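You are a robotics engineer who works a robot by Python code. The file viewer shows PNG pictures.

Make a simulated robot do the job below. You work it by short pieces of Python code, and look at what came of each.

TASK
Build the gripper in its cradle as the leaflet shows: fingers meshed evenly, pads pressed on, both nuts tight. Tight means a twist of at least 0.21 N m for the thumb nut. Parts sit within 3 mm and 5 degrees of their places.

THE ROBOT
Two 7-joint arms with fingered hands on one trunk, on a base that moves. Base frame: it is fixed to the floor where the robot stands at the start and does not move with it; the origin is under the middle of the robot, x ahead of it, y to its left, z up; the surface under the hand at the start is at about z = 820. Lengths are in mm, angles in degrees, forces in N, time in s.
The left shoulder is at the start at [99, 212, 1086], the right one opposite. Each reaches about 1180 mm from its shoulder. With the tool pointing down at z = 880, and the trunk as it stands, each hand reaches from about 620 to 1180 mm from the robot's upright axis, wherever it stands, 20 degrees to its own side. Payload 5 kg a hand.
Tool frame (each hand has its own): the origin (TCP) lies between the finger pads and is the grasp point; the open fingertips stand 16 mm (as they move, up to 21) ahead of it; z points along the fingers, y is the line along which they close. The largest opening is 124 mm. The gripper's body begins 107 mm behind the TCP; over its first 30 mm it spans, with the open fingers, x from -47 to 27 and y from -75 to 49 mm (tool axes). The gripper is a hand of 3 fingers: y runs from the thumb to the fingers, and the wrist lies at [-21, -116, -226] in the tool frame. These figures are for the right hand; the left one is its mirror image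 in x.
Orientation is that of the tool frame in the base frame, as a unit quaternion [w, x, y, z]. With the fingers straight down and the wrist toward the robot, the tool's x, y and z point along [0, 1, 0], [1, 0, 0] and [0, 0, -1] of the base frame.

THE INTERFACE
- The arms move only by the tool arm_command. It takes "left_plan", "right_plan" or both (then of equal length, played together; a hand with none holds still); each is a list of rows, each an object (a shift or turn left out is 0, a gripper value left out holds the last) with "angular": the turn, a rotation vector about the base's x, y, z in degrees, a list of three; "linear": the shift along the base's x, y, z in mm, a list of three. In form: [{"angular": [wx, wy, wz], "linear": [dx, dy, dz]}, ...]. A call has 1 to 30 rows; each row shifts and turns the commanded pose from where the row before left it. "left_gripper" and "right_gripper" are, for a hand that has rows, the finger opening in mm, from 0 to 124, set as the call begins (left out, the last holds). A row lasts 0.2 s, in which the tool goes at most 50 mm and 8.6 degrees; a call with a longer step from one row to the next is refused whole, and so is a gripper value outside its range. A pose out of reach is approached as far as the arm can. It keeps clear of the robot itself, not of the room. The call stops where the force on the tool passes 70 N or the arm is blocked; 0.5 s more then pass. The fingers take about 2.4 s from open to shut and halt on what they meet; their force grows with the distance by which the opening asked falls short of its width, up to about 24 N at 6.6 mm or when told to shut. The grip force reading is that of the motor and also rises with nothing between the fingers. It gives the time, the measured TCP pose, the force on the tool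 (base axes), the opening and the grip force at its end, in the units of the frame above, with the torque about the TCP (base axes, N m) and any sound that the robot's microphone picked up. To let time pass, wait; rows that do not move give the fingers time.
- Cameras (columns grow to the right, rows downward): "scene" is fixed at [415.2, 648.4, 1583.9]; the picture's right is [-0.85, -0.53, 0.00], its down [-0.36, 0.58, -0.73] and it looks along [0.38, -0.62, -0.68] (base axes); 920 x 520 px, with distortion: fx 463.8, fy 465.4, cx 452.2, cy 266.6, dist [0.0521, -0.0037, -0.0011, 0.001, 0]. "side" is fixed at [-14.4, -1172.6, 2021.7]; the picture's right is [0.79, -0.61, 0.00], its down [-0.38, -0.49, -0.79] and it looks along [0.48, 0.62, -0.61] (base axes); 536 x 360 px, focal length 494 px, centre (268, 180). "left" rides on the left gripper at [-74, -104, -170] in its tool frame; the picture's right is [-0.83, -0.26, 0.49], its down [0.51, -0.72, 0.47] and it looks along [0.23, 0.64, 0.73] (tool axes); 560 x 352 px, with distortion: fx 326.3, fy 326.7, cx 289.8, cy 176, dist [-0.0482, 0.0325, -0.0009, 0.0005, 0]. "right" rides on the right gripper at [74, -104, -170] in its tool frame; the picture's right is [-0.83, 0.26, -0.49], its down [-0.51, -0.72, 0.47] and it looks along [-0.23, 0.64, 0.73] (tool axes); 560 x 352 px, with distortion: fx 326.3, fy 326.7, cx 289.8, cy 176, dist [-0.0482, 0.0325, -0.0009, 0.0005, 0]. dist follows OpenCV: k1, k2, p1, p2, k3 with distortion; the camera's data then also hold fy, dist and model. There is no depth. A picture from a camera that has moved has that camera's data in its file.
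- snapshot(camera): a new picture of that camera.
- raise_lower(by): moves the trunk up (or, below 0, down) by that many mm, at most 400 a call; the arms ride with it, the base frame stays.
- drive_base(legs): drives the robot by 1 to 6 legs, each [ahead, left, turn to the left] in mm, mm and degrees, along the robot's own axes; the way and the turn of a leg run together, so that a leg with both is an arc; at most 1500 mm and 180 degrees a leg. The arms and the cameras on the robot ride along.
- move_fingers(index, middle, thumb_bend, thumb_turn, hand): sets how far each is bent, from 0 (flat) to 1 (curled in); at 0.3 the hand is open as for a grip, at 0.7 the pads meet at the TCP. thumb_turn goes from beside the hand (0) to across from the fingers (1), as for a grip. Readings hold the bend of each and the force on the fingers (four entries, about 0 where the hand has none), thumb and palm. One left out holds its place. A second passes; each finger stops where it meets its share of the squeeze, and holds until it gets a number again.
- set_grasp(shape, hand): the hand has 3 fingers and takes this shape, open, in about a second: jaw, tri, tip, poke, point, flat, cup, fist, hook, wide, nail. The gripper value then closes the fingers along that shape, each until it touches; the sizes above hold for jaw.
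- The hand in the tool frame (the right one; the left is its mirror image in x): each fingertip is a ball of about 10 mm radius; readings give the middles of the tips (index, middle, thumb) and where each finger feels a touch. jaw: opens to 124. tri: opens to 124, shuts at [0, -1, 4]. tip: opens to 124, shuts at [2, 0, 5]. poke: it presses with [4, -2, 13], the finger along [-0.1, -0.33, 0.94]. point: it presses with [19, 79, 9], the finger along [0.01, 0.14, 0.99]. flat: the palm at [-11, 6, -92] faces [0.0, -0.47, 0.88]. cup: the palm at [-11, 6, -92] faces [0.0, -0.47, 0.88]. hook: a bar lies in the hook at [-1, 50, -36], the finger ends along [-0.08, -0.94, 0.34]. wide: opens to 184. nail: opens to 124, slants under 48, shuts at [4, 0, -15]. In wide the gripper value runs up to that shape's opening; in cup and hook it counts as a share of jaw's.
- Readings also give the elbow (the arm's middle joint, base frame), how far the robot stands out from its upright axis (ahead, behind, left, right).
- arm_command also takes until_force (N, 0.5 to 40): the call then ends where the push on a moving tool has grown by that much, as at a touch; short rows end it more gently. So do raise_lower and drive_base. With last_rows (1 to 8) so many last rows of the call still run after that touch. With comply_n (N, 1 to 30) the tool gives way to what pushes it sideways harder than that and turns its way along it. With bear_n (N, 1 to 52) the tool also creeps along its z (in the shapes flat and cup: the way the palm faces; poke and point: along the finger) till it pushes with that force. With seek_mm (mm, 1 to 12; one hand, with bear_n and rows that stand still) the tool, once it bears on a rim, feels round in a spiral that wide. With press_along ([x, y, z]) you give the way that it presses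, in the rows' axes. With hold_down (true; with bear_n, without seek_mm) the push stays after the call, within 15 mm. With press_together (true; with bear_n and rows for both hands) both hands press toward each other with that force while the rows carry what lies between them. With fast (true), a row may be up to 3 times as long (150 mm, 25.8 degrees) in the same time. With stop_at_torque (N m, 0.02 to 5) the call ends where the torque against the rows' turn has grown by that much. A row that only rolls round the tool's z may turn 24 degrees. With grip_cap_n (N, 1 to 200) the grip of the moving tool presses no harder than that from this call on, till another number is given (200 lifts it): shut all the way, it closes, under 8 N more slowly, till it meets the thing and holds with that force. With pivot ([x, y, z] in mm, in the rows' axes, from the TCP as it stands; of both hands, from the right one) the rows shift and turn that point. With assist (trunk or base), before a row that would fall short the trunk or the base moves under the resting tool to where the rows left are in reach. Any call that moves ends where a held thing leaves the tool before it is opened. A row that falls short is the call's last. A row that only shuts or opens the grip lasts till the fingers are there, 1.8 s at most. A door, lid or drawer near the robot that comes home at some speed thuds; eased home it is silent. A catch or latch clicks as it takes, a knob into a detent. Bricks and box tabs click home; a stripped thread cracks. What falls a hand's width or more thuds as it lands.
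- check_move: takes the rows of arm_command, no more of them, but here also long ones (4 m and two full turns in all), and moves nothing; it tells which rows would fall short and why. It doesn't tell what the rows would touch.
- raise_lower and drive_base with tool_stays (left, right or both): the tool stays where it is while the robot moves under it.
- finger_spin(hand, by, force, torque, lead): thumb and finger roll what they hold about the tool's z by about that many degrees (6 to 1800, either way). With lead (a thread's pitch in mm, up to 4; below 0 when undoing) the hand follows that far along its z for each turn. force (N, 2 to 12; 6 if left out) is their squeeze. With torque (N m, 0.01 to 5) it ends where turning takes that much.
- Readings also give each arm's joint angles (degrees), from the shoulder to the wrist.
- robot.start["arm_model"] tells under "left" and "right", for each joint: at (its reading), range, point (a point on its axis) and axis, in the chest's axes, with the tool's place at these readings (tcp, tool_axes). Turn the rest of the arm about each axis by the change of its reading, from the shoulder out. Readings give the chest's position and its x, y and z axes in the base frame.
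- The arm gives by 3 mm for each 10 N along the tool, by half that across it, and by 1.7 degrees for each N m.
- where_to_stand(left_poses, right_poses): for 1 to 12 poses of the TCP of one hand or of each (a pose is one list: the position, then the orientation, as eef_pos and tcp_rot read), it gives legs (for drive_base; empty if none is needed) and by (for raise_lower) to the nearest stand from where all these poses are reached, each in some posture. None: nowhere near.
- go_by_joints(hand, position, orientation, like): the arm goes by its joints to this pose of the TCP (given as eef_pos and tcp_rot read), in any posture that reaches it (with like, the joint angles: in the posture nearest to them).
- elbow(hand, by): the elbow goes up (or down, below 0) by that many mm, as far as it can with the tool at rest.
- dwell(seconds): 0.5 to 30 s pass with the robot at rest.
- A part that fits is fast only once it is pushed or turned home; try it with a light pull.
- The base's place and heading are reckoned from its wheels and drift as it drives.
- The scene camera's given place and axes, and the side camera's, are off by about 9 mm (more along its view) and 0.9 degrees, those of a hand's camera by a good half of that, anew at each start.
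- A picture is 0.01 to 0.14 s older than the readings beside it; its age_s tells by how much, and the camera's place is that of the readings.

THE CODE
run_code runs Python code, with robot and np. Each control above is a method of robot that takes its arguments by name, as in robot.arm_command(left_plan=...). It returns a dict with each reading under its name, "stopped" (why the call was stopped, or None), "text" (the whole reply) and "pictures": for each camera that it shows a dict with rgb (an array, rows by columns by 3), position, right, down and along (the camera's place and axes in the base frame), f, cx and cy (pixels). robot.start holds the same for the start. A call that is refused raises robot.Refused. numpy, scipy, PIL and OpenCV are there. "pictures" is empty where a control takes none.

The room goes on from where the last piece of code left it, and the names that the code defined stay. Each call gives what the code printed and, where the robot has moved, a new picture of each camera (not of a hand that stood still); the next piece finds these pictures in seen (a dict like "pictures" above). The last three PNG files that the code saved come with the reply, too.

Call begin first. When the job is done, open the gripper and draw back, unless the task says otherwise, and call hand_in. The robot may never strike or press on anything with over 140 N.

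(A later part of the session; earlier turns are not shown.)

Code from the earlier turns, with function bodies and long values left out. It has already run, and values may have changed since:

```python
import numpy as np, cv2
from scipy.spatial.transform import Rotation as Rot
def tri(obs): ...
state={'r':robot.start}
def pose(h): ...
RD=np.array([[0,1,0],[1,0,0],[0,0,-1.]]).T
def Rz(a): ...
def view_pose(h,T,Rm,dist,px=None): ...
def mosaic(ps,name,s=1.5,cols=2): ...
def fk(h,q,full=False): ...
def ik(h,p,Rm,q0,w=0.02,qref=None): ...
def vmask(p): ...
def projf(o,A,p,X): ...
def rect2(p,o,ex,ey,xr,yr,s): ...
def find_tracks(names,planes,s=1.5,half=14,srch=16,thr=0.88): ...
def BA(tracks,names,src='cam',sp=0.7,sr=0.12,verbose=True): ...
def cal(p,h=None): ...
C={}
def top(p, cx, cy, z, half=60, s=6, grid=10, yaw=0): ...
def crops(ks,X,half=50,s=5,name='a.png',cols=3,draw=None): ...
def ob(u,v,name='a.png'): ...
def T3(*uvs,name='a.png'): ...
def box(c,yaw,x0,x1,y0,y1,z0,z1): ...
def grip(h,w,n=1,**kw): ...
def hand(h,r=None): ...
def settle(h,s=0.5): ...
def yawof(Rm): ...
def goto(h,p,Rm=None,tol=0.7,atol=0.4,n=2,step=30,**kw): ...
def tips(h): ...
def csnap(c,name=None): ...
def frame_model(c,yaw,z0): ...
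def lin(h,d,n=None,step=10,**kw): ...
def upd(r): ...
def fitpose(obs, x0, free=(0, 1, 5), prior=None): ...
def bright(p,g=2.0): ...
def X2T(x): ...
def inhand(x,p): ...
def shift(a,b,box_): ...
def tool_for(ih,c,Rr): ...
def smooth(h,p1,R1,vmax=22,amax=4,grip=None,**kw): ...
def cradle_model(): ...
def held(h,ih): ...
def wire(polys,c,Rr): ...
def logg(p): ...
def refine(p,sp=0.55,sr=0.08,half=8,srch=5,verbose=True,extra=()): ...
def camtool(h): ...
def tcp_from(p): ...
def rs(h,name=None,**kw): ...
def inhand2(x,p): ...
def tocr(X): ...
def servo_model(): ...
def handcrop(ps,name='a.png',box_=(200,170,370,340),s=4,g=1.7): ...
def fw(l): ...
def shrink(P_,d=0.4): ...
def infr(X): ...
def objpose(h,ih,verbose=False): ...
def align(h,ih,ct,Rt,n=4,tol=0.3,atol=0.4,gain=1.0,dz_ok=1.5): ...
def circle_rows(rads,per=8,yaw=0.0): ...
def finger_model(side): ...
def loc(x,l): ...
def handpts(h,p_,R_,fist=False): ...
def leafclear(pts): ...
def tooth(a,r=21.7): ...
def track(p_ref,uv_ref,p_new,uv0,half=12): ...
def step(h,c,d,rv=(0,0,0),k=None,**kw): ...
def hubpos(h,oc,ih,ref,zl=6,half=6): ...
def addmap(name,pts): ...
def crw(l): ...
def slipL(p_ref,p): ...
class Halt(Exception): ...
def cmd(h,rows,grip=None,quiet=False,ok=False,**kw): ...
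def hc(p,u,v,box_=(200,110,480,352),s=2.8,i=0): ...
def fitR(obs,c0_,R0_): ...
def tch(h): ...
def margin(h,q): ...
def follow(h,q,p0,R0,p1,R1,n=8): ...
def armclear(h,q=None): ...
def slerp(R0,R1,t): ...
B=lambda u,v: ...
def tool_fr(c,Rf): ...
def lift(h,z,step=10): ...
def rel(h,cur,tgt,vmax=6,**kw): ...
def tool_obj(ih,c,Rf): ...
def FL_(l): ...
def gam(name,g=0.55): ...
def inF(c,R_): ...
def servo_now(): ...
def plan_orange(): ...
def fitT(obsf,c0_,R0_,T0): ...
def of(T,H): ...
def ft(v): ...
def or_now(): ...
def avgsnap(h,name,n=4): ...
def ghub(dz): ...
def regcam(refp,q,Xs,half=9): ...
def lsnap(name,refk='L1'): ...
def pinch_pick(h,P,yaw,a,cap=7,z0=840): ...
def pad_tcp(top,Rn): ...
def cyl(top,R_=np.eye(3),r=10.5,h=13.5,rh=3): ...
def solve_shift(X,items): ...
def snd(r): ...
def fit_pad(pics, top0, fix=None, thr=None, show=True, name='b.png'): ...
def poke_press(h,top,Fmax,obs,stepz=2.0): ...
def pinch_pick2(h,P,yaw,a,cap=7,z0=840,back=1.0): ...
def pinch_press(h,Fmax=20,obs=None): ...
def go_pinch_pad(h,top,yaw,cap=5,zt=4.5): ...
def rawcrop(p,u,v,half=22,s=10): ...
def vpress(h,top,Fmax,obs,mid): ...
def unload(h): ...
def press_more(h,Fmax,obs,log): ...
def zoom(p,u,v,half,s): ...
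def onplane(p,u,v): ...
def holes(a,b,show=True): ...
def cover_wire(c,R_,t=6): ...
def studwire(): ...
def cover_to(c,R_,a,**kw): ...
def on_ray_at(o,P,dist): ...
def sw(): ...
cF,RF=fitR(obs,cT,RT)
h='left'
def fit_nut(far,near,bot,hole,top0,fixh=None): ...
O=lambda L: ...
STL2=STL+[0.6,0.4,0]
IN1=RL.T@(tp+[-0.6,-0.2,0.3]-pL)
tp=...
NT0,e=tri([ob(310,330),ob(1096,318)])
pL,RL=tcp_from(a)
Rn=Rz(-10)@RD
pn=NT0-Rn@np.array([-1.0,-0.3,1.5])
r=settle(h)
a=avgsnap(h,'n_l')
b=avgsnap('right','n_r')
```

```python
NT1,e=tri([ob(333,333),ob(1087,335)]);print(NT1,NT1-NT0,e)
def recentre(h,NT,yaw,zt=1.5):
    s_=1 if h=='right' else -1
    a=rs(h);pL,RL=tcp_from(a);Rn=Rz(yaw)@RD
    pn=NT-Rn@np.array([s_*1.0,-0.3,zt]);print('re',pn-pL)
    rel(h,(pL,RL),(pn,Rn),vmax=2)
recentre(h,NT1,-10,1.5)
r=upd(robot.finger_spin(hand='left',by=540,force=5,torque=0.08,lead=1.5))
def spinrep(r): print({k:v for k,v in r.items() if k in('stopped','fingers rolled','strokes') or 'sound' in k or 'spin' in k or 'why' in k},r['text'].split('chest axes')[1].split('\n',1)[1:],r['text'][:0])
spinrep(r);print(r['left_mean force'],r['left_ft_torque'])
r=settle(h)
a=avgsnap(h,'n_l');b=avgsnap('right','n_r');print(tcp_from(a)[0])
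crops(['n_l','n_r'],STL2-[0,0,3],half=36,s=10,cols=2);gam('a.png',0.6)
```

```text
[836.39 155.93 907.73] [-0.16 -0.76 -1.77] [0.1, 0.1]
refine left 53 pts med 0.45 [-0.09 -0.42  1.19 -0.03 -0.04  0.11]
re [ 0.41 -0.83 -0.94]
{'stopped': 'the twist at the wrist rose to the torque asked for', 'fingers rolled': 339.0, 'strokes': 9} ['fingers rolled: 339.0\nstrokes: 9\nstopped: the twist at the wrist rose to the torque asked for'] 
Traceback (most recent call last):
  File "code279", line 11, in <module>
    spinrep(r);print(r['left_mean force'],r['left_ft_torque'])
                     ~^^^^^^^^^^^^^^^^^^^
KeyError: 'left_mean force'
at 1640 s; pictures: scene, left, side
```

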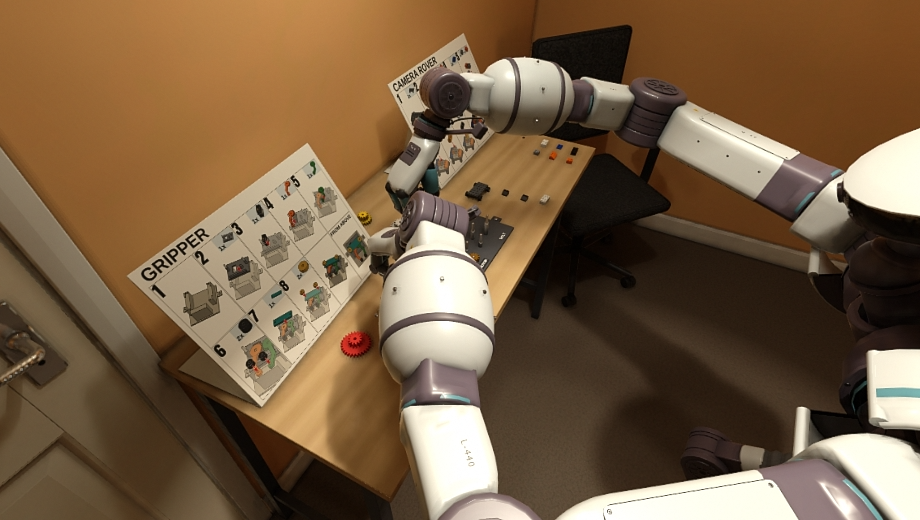

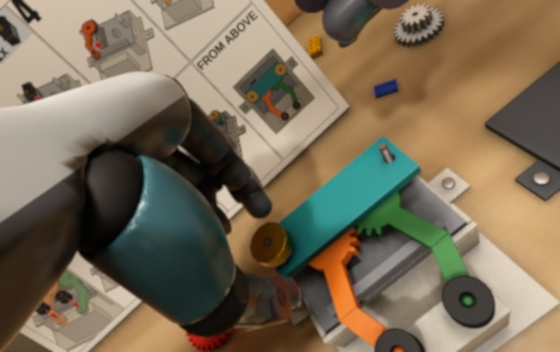

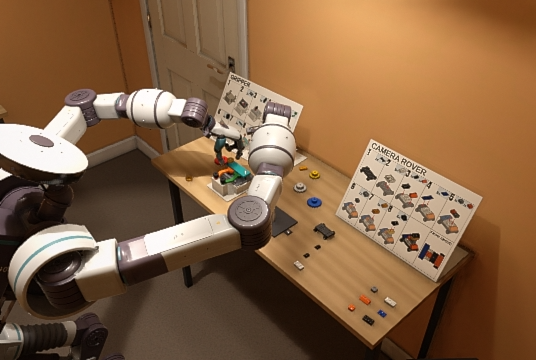

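```python
print(r['text'])
r=settle(h)
a=avgsnap(h,'n_l');b=avgsnap('right','n_r');print(tcp_from(a))
crops(['n_l','n_r'],STL2-[0,0,3],half=36,s=10,cols=2);gam('a.png',0.6)
crops(['nt0r','n_r'],FL_([-25,0,25]),half=95,s=4,cols=2,name='b.png');gam('b.png',0.8)
```

```text
t: 1640.5
left_eef_pos: [837.2, 155.8, 909.4]
left_tcp_rot: [0.003, 0.758, 0.652, -0.001]
left_force: [-1.1, 0.1, 0.5]
left_ft_torque: [-0.04, -0.04, 0.01]
left_width: 44.0
left_grasp_force: 0.1
left_shape: tip
left_bend: [0.54, 0.93, 0.56, 1.0]
left_finger forces: [0.0, 0.0, 0.0, 0.0, 0.1, 0.0]
left_fingertips: [[-0.4, 32.7, 5.0], [12.2, -5.7, -56.9], [-0.4, -33.1, 3.8]]
left_joint angles: [130.2, 47.7, -87.0, 103.6, 65.4, -70.0, 51.6]
left_elbow: [450.7, 542.9, 1096.4]
right_eef_pos: [884.4, 15.8, 959.4]
right_tcp_rot: [-0.009, 0.158, 0.986, -0.052]
right_force: [0.2, 0.1, 0.5]
right_ft_torque: [0.02, 0.03, 0.0]
right_width: 0.0
right_grasp_force: 0.0
right_shape: fist
right_bend: [1.0, 1.0, 0.84, 0.83]
right_finger forces: [0.0, 0.0, 0.0, 0.0, 0.0, 0.0]
right_fingertips: [[9.1, -6.1, -70.1], [-13.5, -9.0, -70.2], [27.3, 20.0, -23.3]]
right_joint angles: [131.9, 23.5, -82.9, 69.8, 104.5, -72.3, -26.0]
right_elbow: [552.5, -369.0, 1116.2]
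trunk travel left (down, up): [-261.0, 302.0]
robot x, y, heading: [0.9, -0.1, -0.3]
stands out: [942.0, 299.0, 623.0, 457.0]
chest position: [86.6, -0.2, 1085.4]
chest axes: [[0.8003, 0.0001, -0.5997], [0.0, 1.0, 0.0002], [0.5997, -0.0002, 0.8003]]
fingers rolled: 339.0
strokes: 9
stopped: the twist at the wrist rose to the torque asked for
refine left 55 pts med 0.4 [ 0.41 -0.21  0.14 -0.05 -0.06  0.  ]
refine right 51 pts med 0.18 [ 0.98  0.1  -0.5   0.02 -0.04 -0.11]
(array([838.03, 157.65, 909.77]), array([[ 0.15,  0.99,  0.  ],
       [ 0.99, -0.15, -0.  ],
       [-0.  ,  0.  , -1.  ]]))
at 1641 s; pictures: scene, side, a.png, b.png
```

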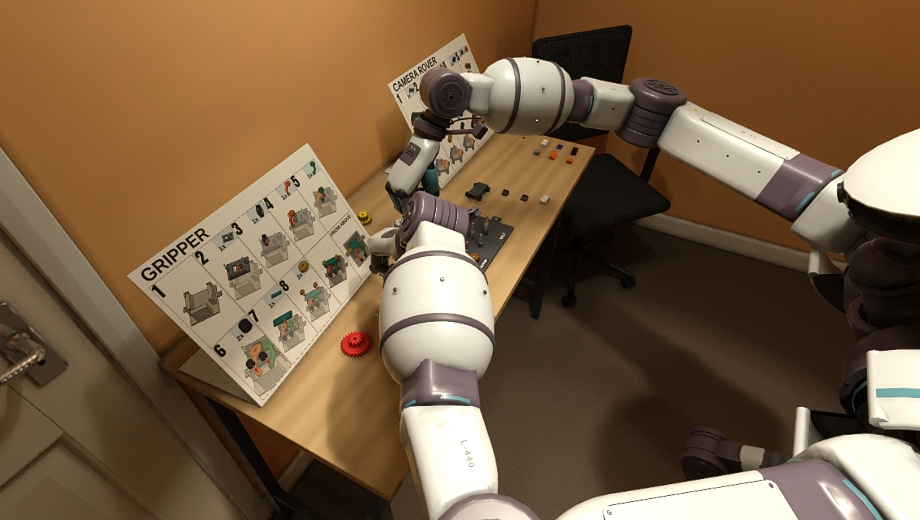

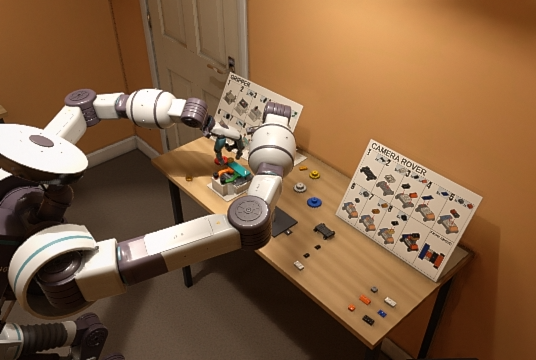

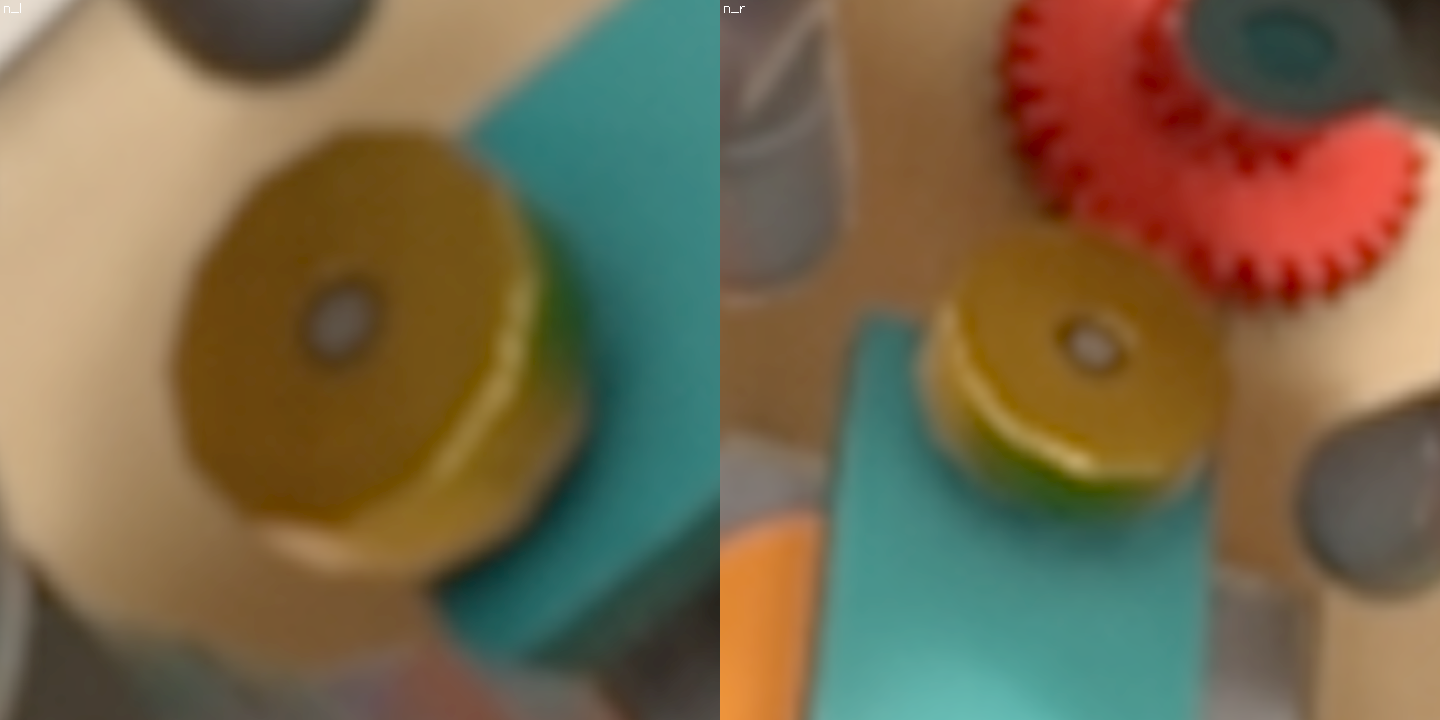

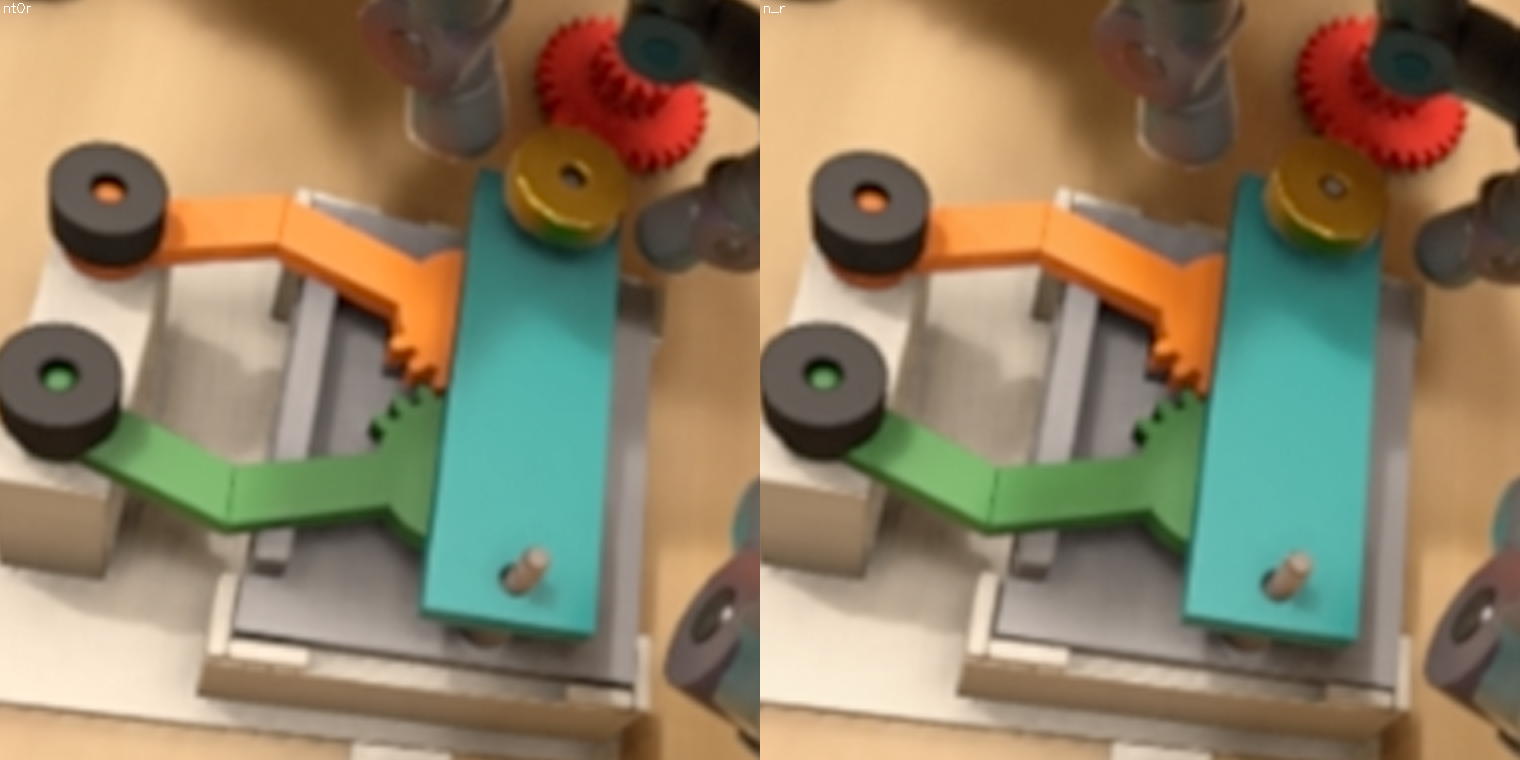

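```python
NT2,e=tri([ob(341,322),ob(1093,344)]);print(NT2,NT2-NT1,e)
far=O([(172,370),(183,290),(222,210),(290,150),(350,128),(420,130),(200,480),(975,245),(1040,226),(1110,235),(1170,270),(1215,330),(1228,390)])
near=O([(520,290),(510,365),(480,425),(440,470),(950,330),(975,395),(1030,445),(1085,468),(1150,470)])
bot=O([(580,330),(590,410),(545,490),(480,550),(400,580),(922,400),(960,470),(1020,510),(1090,522),(1160,505)])
hole=O([(341,322),(1093,344)])
vn=fit_nut(far,near,bot,hole,NT2);vn9=fit_nut(far,near,bot,hole,NT2,fixh=9.01)
crops(['n_l','n_r'],STL2-[0,0,3],half=36,s=10,cols=2,name='b.png',draw=cyl(NT2,r=13.3,h=9,rh=3.3)+cover_wire(cF,RF)[:1]);gam('b.png',0.6)
```

```text
[837.27 155.69 906.99] [ 0.88 -0.24 -0.74] [0.0, 0.0]
nut [837.26 155.79 906.92   0.91  -0.59  13.62   9.52] rms 0.4342284418187236
nut [837.27 155.82 906.84   0.33  -0.28  13.71   9.21] rms 0.44087960282979083
at 1641 s; pictures: b.png
```

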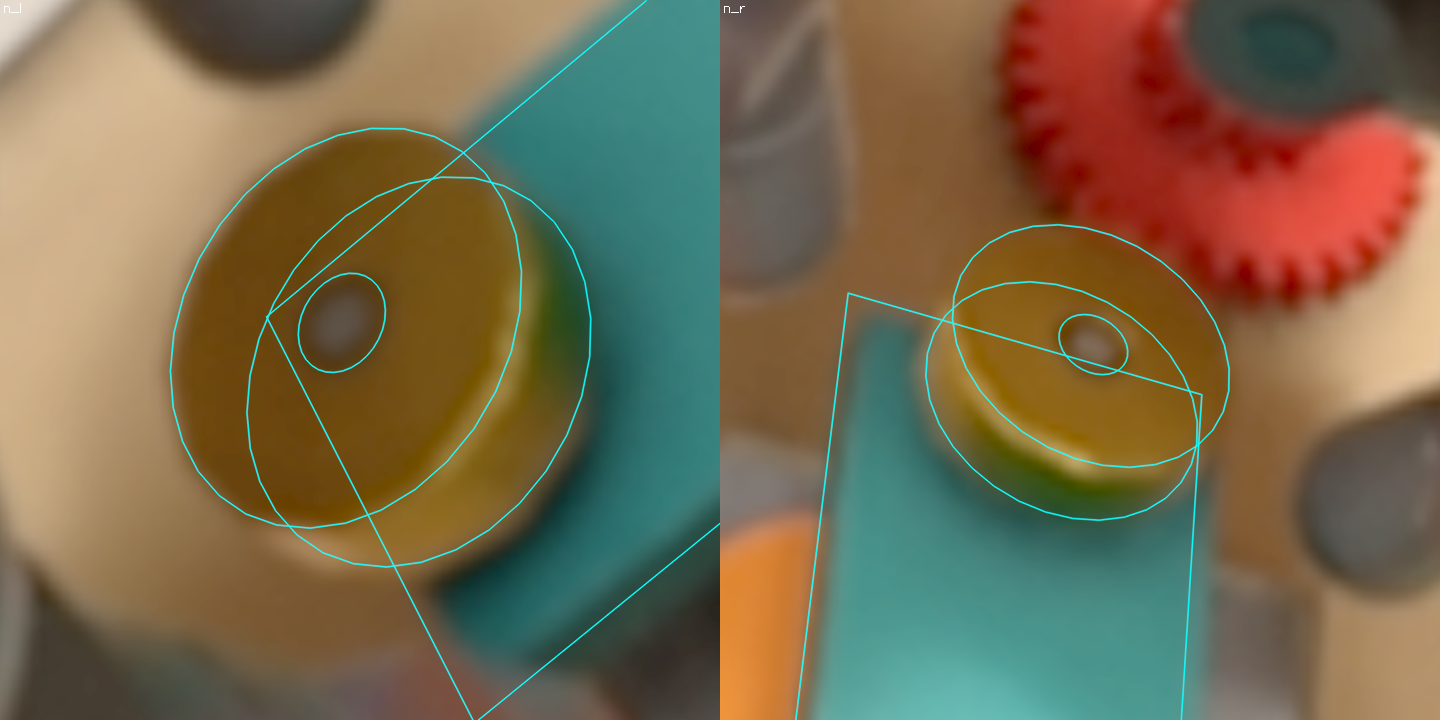

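```python
X,e=tri([ob(437,597),ob(866,315)]);print(X,e,cF+RF@[-56,-17.7,0])
crops(['n_l','n_r'],cF,half=95,s=4,cols=2,name='b.png');gam('b.png',0.7)
crops(['n_l','n_r'],cF+RF@[47,0,3],half=36,s=10,cols=2,name='c.png');gam('c.png',0.7)
```

```text
[818.91 158.01 900.39] [2.1, 2.1] [816.5  163.99 892.49]
at 1641 s; pictures: b.png, c.png
```

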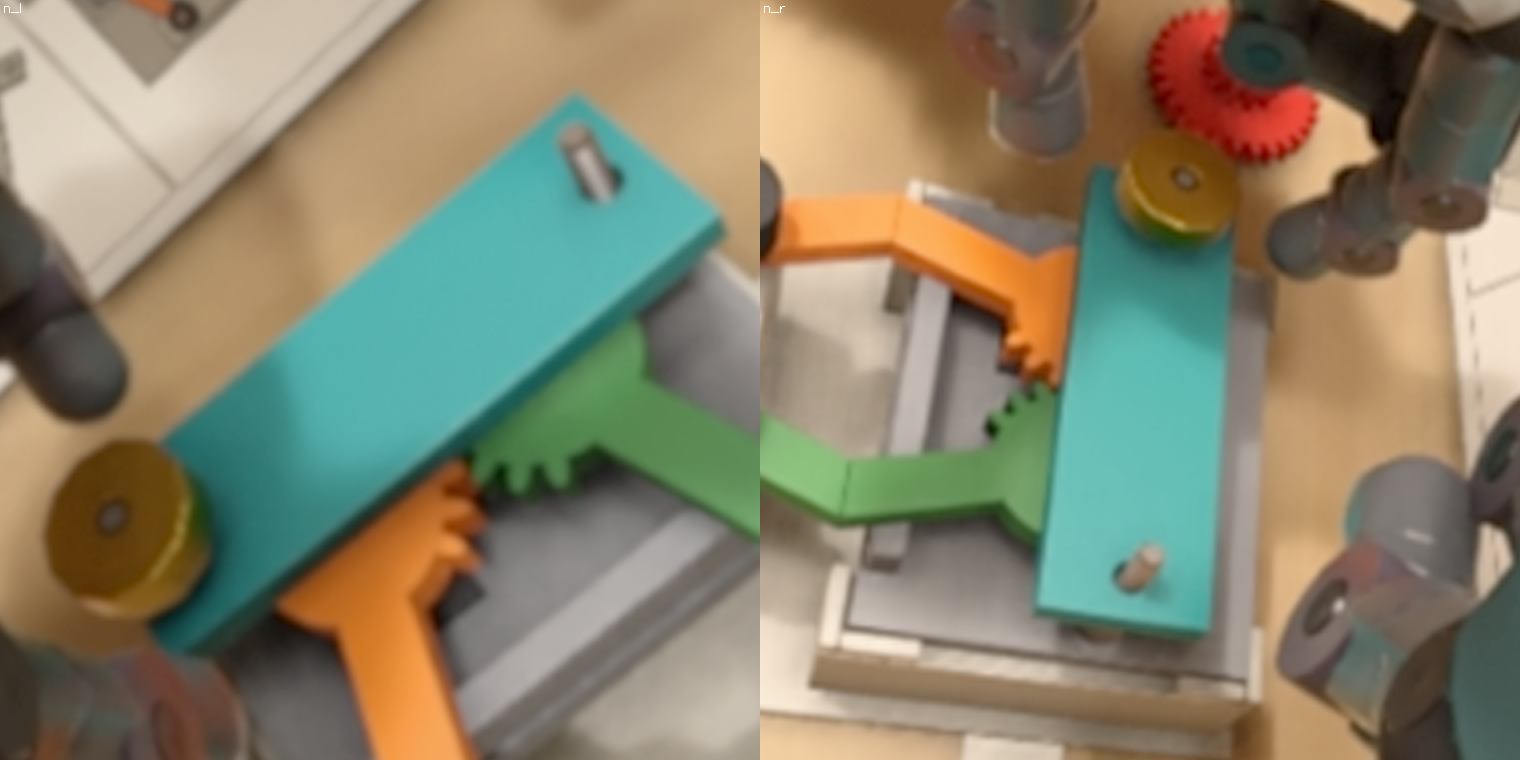

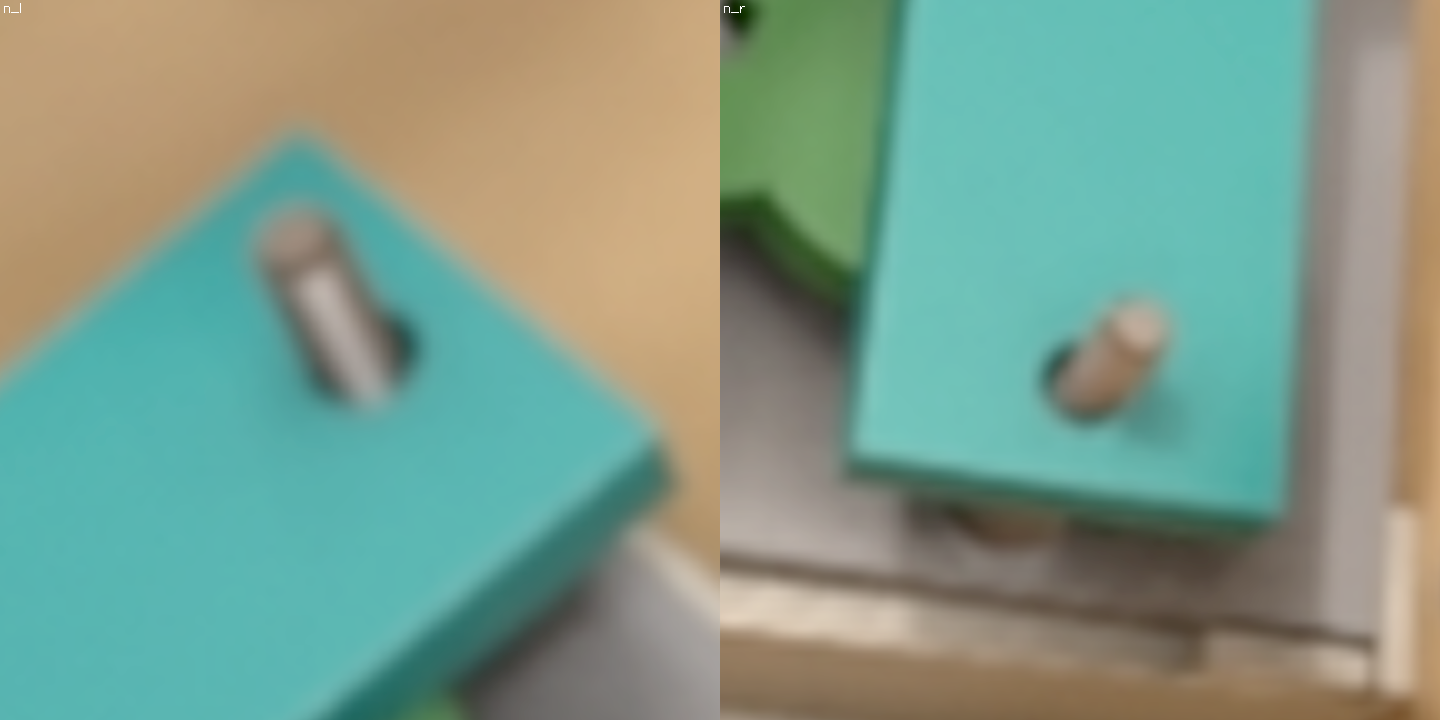

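```python
Cc=lambda u,v: ob(u,v,'c.png')
for k,(u1,u2) in {'br':((300,125),(1285,517)),'fr':((658,435),(850,452)),'stud':((295,235),(1140,325)),'hole':((362,358),(1085,378))}.items():
    X,e=tri([Cc(*u1),Cc(*u2)]);print(k,X,infr(X),e)
obs=[((56,17.7,0),Cc(300,125)),((56,-17.7,0),Cc(658,435)),((56,17.7,0),Cc(1285,517)),((56,-17.7,0),Cc(850,452)),((-56,-17.7,0),ob(866,315)),((47,0,0),Cc(362,358)),((47,0,0),Cc(1085,378))]
cF2,RF2=fitR(obs,cF,RF);print(cF2+RF2@[-47,0,0])
crops(['n_l','n_r'],cF,half=95,s=4,cols=2,name='b.png',draw=cover_wire(cF2,RF2,7));gam('b.png',0.7)
```

```text
br [860.61  53.69 892.43] [ 25.21 -56.56  35.93] [0.0, 0.0]
fr [824.57  51.84 892.29] [-10.87 -56.07  35.79] [0.4, 0.4]
stud [842.7   61.7  906.81] [  7.86 -47.4   50.31] [0.1, 0.1]
hole [841.84  61.77 893.24] [  7.   -47.28  36.74] [0.1, 0.1]
fit [839.51 108.71 891.92] drot [-1.19 -1.53 -0.61] rms 0.29
[837.03 155.63 891.23]
at 1641 s; pictures: b.png
```

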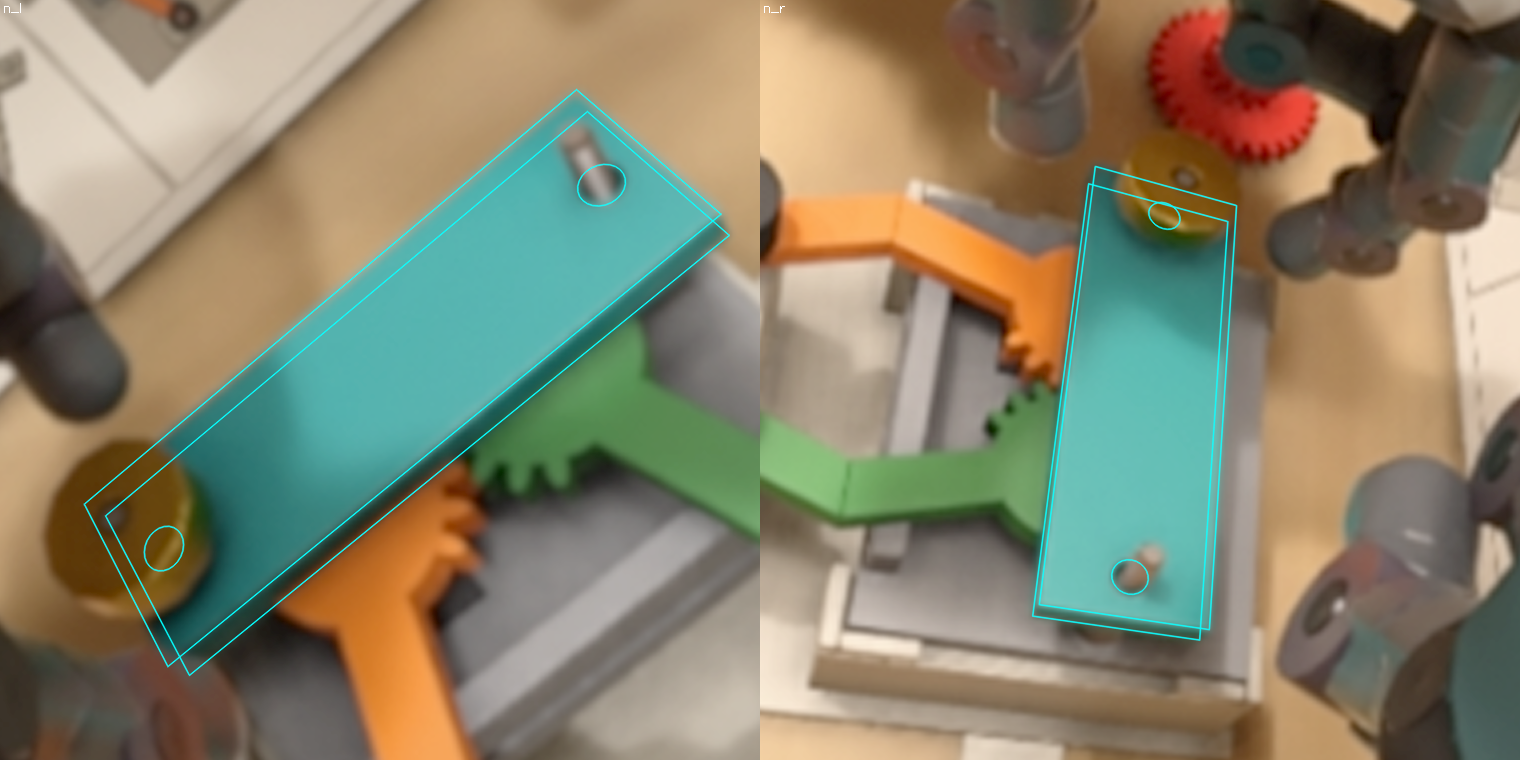

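```python
def mtorque(h,n=4):
    T=[];F=[]
    for i in range(n):
        r=settle(h);T.append(r[h+'_ft_torque']);F.append(r[h+'_mean force'])
    return np.mean(T,0),np.mean(F,0)
NT=np.array([837.2,155.8,906.8])
recentre(h,NT,0,1.0)
print('free',mtorque(h))
r=grip(h,0,n=7,grip_cap_n=12);r=settle(h,1.0);hand(h);print(mtorque(h))
def nulllat(h,k=0.3,n=2):
    for i in range(n):
        r=settle(h,0.8);F=np.array(r[h+'_mean force'])
        if np.hypot(F[0],F[1])<0.6 and abs(F[2])<1.2: break
        lin(h,np.clip([F[0]*k,F[1]*k,F[2]*0.5],-0.8,0.8),n=1,quiet=True,ok=True)
nulllat(h)
tp_=[csnap('right')]
for i in range(6):
    c=(tips(h)[0]+tips(h)[2])/2
    r=cmd(h,[{'angular':[0,0,-2.0]}]*2,pivot=[*(c-pose(h)[0])[:2],0],quiet=True,ok=True)
    T,F=mtorque(h,3);print(i,Rot.from_matrix(pose(h)[1]@RD.T).as_rotvec(degrees=True)[2].round(1),T,F,state['r']['left_finger forces'],tch(h),snd(r))
    tp_.append(csnap('right'))
    if abs(T[2])>0.15: break
crops(tp_,NT-[0,0,4],half=26,s=8,cols=4);gam('a.png',0.6)
```

```text
refine left 55 pts med 0.39 [ 0.4  -0.22  0.15 -0.05 -0.06  0.  ]
re [-0.52 -0.84 -1.98]
free (array([ 0.01, -0.01,  0.  ]), array([-0.1 , -0.22,  0.05]))
tip w 21.8 gf 11.5 tips [[-1.7, 22.1, 5.0], [11.1, -2.4, -70.4], [-1.4, -20.2, 2.9]] ff [9.5, 0.1, 0.1, 0.0, 8.5, 0.0] bend [0.61, 1.0, 0.63, 1.0] {'left_touch': [[-3.5, 14.0, 6.3], None, [1.3, -12.9, 2.8]]}
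(array([0.  , 0.01, 0.02]), array([ 0.91,  0.74, -0.03]))
0 -3.5 [ 0.01 -0.01  0.01] [0.2  0.12 0.02] [10.1, 0.0, 0.1, 0.0, 9.9, 0.0] [[-2.9, 13.7, 5.6], None, [1.1, -12.4, 3.0]] {}
1 -7.6 [-0.02 -0.    0.04] [0.9  0.73 0.06] [10.8, 0.0, 0.0, 0.1, 9.6, 0.0] [[-2.5, 13.8, 5.0], None, [-0.8, -13.3, 2.9]] {}
2 -11.8 [0.01 0.01 0.04] [-0.26  0.98 -0.02] [10.2, 0.0, 0.1, 0.0, 10.2, 0.0] [[-4.2, 14.2, 4.7], None, [0.1, -12.4, 3.8]] {}
3 -15.8 [ 0.02 -0.01  0.04] [ 0.01  0.56 -0.14] [10.2, 0.0, 0.1, 0.0, 10.2, 0.1] [[-3.3, 13.6, 4.9], None, [0.1, -13.2, 4.0]] {}
4 -19.7 [ 0.01 -0.01  0.01] [ 0.02  0.29 -0.06] [11.1, 0.1, 0.0, 0.1, 10.7, 0.0] [[-2.6, 15.5, 5.8], None, [-0.6, -12.3, 3.7]] {}
5 -23.7 [ 0.01 -0.02  0.05] [ 0.12  0.41 -0.01] [12.0, 0.0, 0.0, 0.0, 11.1, 0.0] [[-2.2, 14.8, 6.0], None, [0.3, -12.9, 3.2]] {}
at 1667 s; pictures: scene, left, side, a.png
```

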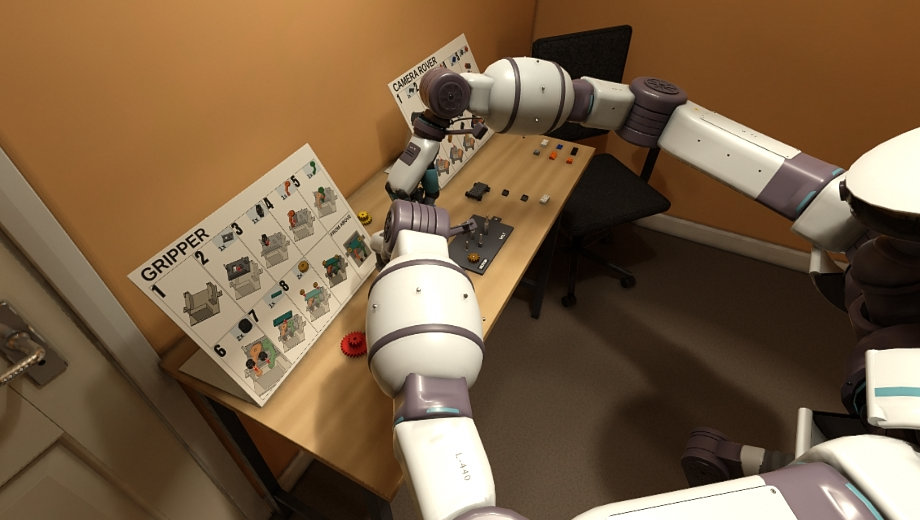

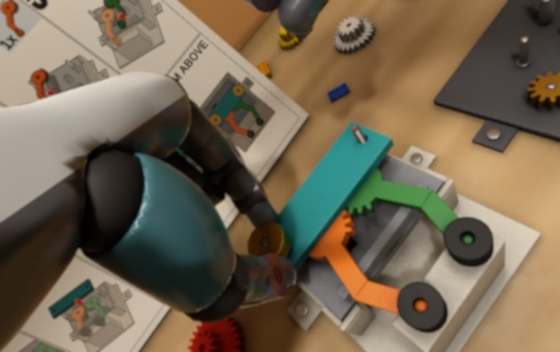

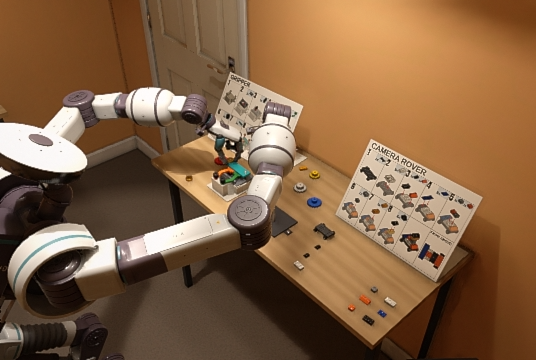

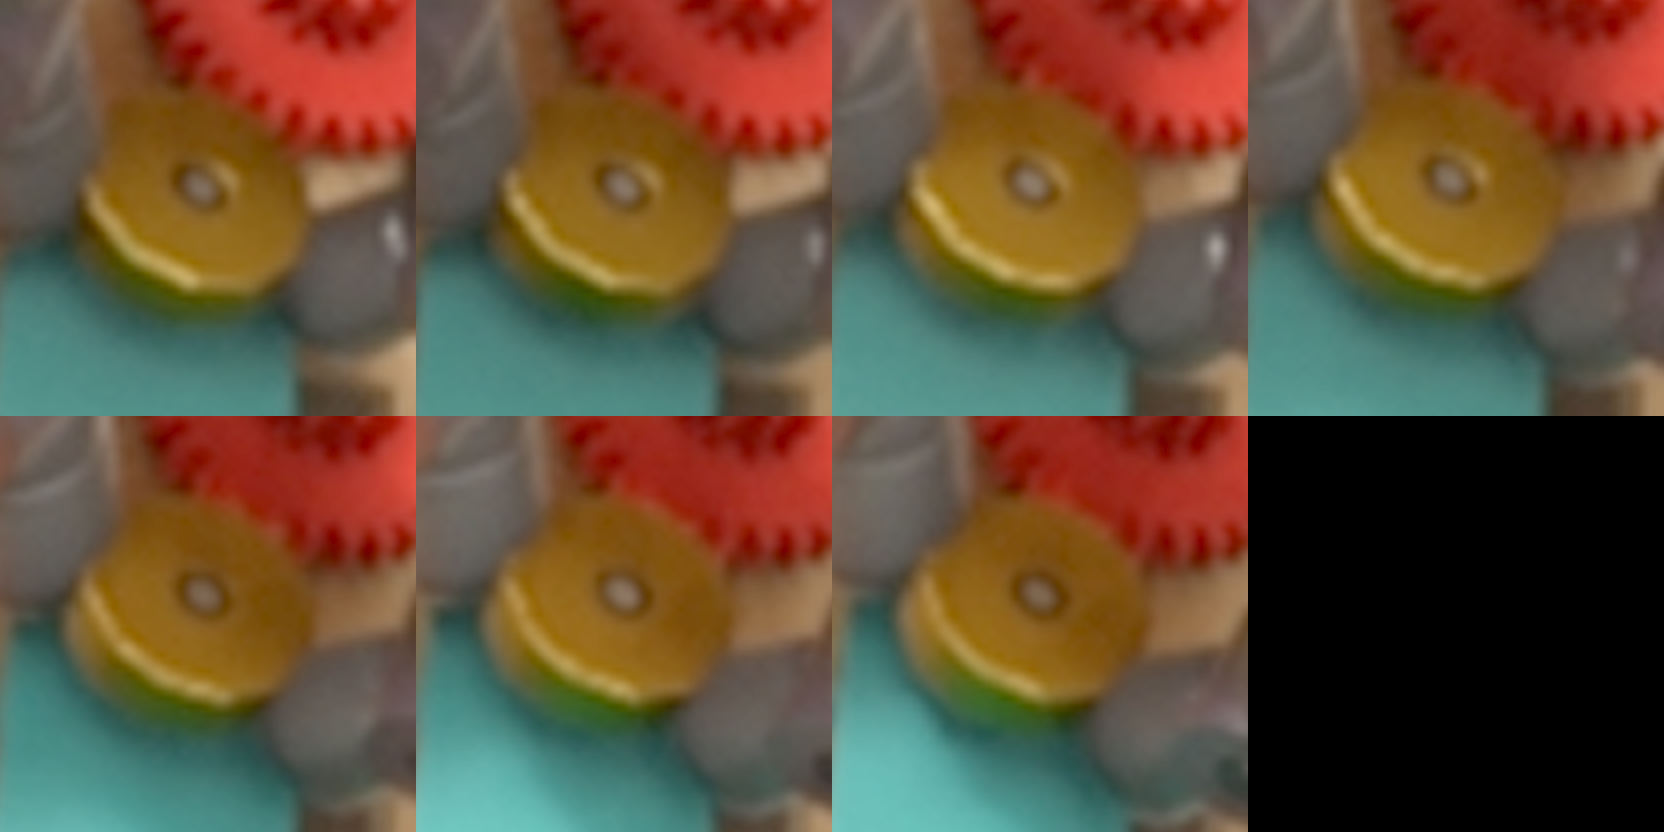

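```python
h='left'
grip(h,35,n=4,grip_cap_n=200,ok=True);r=settle(h);hand(h)
a=avgsnap('left','l1');b=avgsnap('right','r1')
print(tcp_from(a)[0],pose(h)[0],NT)
crops(['l1','r1'],np.array([837.2,155.8,902]),half=45,s=6,cols=2)
```

```text
tip w 32.9 gf 0.2 tips [[-1.2, 26.8, 4.8], [12.7, -3.3, -57.4], [0.2, -28.2, 3.5]] ff [0.0, 0.0, 0.0, 0.0, 0.1, 0.0] bend [0.58, 0.93, 0.59, 1.0] {}
refine left 53 pts med 0.43 [ 0.04 -0.9   1.02 -0.05 -0.05  0.04]
refine right 49 pts med 0.18 [ 0.97  0.28 -0.47  0.01 -0.04 -0.11]
[838.19 156.62 907.97] [836.4 155.5 908.5] [837.2 155.8 906.8]
at 1670 s; pictures: scene, left, side, a.png
```

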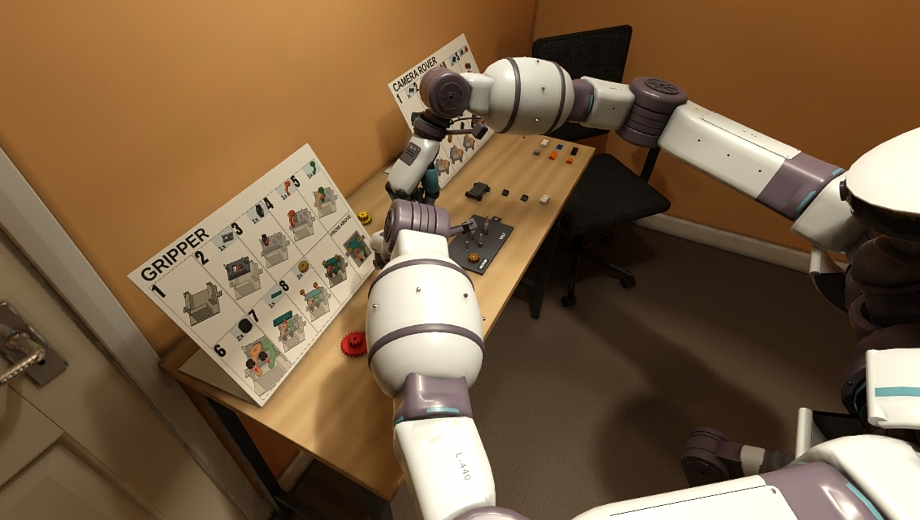

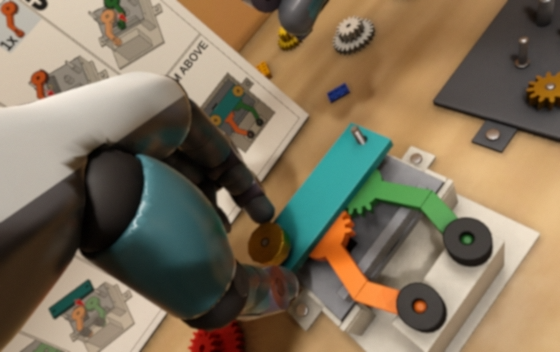

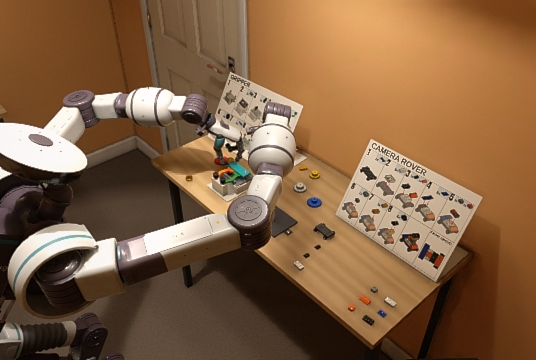

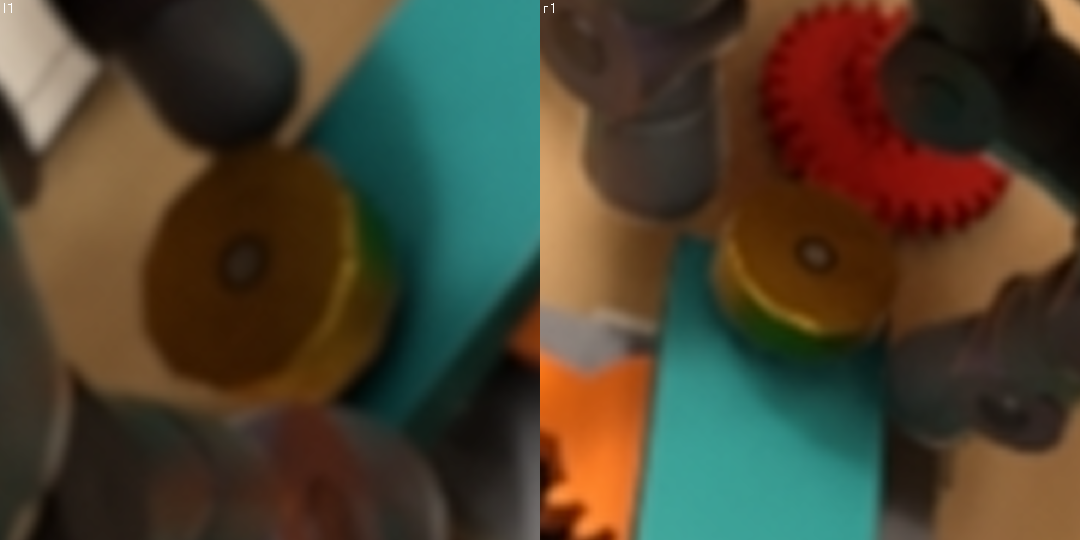

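```python
recentre(h,np.array([837.2,155.8,906.8]),-10,zt=0.5)
a=rs(h);print(tcp_from(a)[0],pose(h)[0])
r=upd(robot.finger_spin(hand=h,by=400,force=8,torque=0.14,lead=1.3))
print(r['text'][-400:]);r=settle(h);hand(h);print(r[h+'_mean force'])
a=avgsnap('left','l1');b=avgsnap('right','r1')
print(tcp_from(a)[0],pose(h)[0],NT)
crops(['l1','r1'],np.array([837.2,155.8,902]),half=45,s=6,cols=2)
```

```text
refine left 53 pts med 0.41 [ 0.01 -0.89  1.03 -0.05 -0.05  0.04]
re [-0.49  0.11 -0.68]
refine left 54 pts med 0.41 [ 1.19 -0.7   0.41 -0.15 -0.13  0.04]
[838.14 157.01 906.63] [836.8 155.1 906.5]
.9, 69.8, 104.5, -72.3, -26.0]
right_elbow: [556.7, -370.0, 1114.7]
trunk travel left (down, up): [-261.0, 302.0]
robot x, y, heading: [0.9, -0.1, -0.3]
stands out: [942.0, 299.0, 637.0, 457.0]
chest position: [86.0, 0.4, 1084.7]
chest axes: [[0.8004, 0.0, -0.5995], [0.0, 1.0, 0.0], [0.5995, 0.0, 0.8004]]
fingers rolled: 230.0
strokes: 8
stopped: the twist at the wrist rose to the torque asked for
tip w 30.7 gf 0.0 tips [[-1.8, 25.1, 5.5], [12.7, -3.3, -57.4], [0.4, -25.5, 3.7]] ff [0.0, 0.1, 0.0, 0.0, 0.0, 0.0] bend [0.59, 0.93, 0.61, 1.0] {}
[0.06, -0.2, 0.08]
refine left 46 pts med 0.44 [-0.12 -0.38  0.73 -0.09 -0.08  0.02]
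refine right 50 pts med 0.2 [ 0.96  0.24 -0.47  0.01 -0.04 -0.11]
[839.54 157.91 908.66] [837.7 157.7 908.9] [837.2 155.8 906.8]
at 1705 s; pictures: scene, left, side, a.png
```

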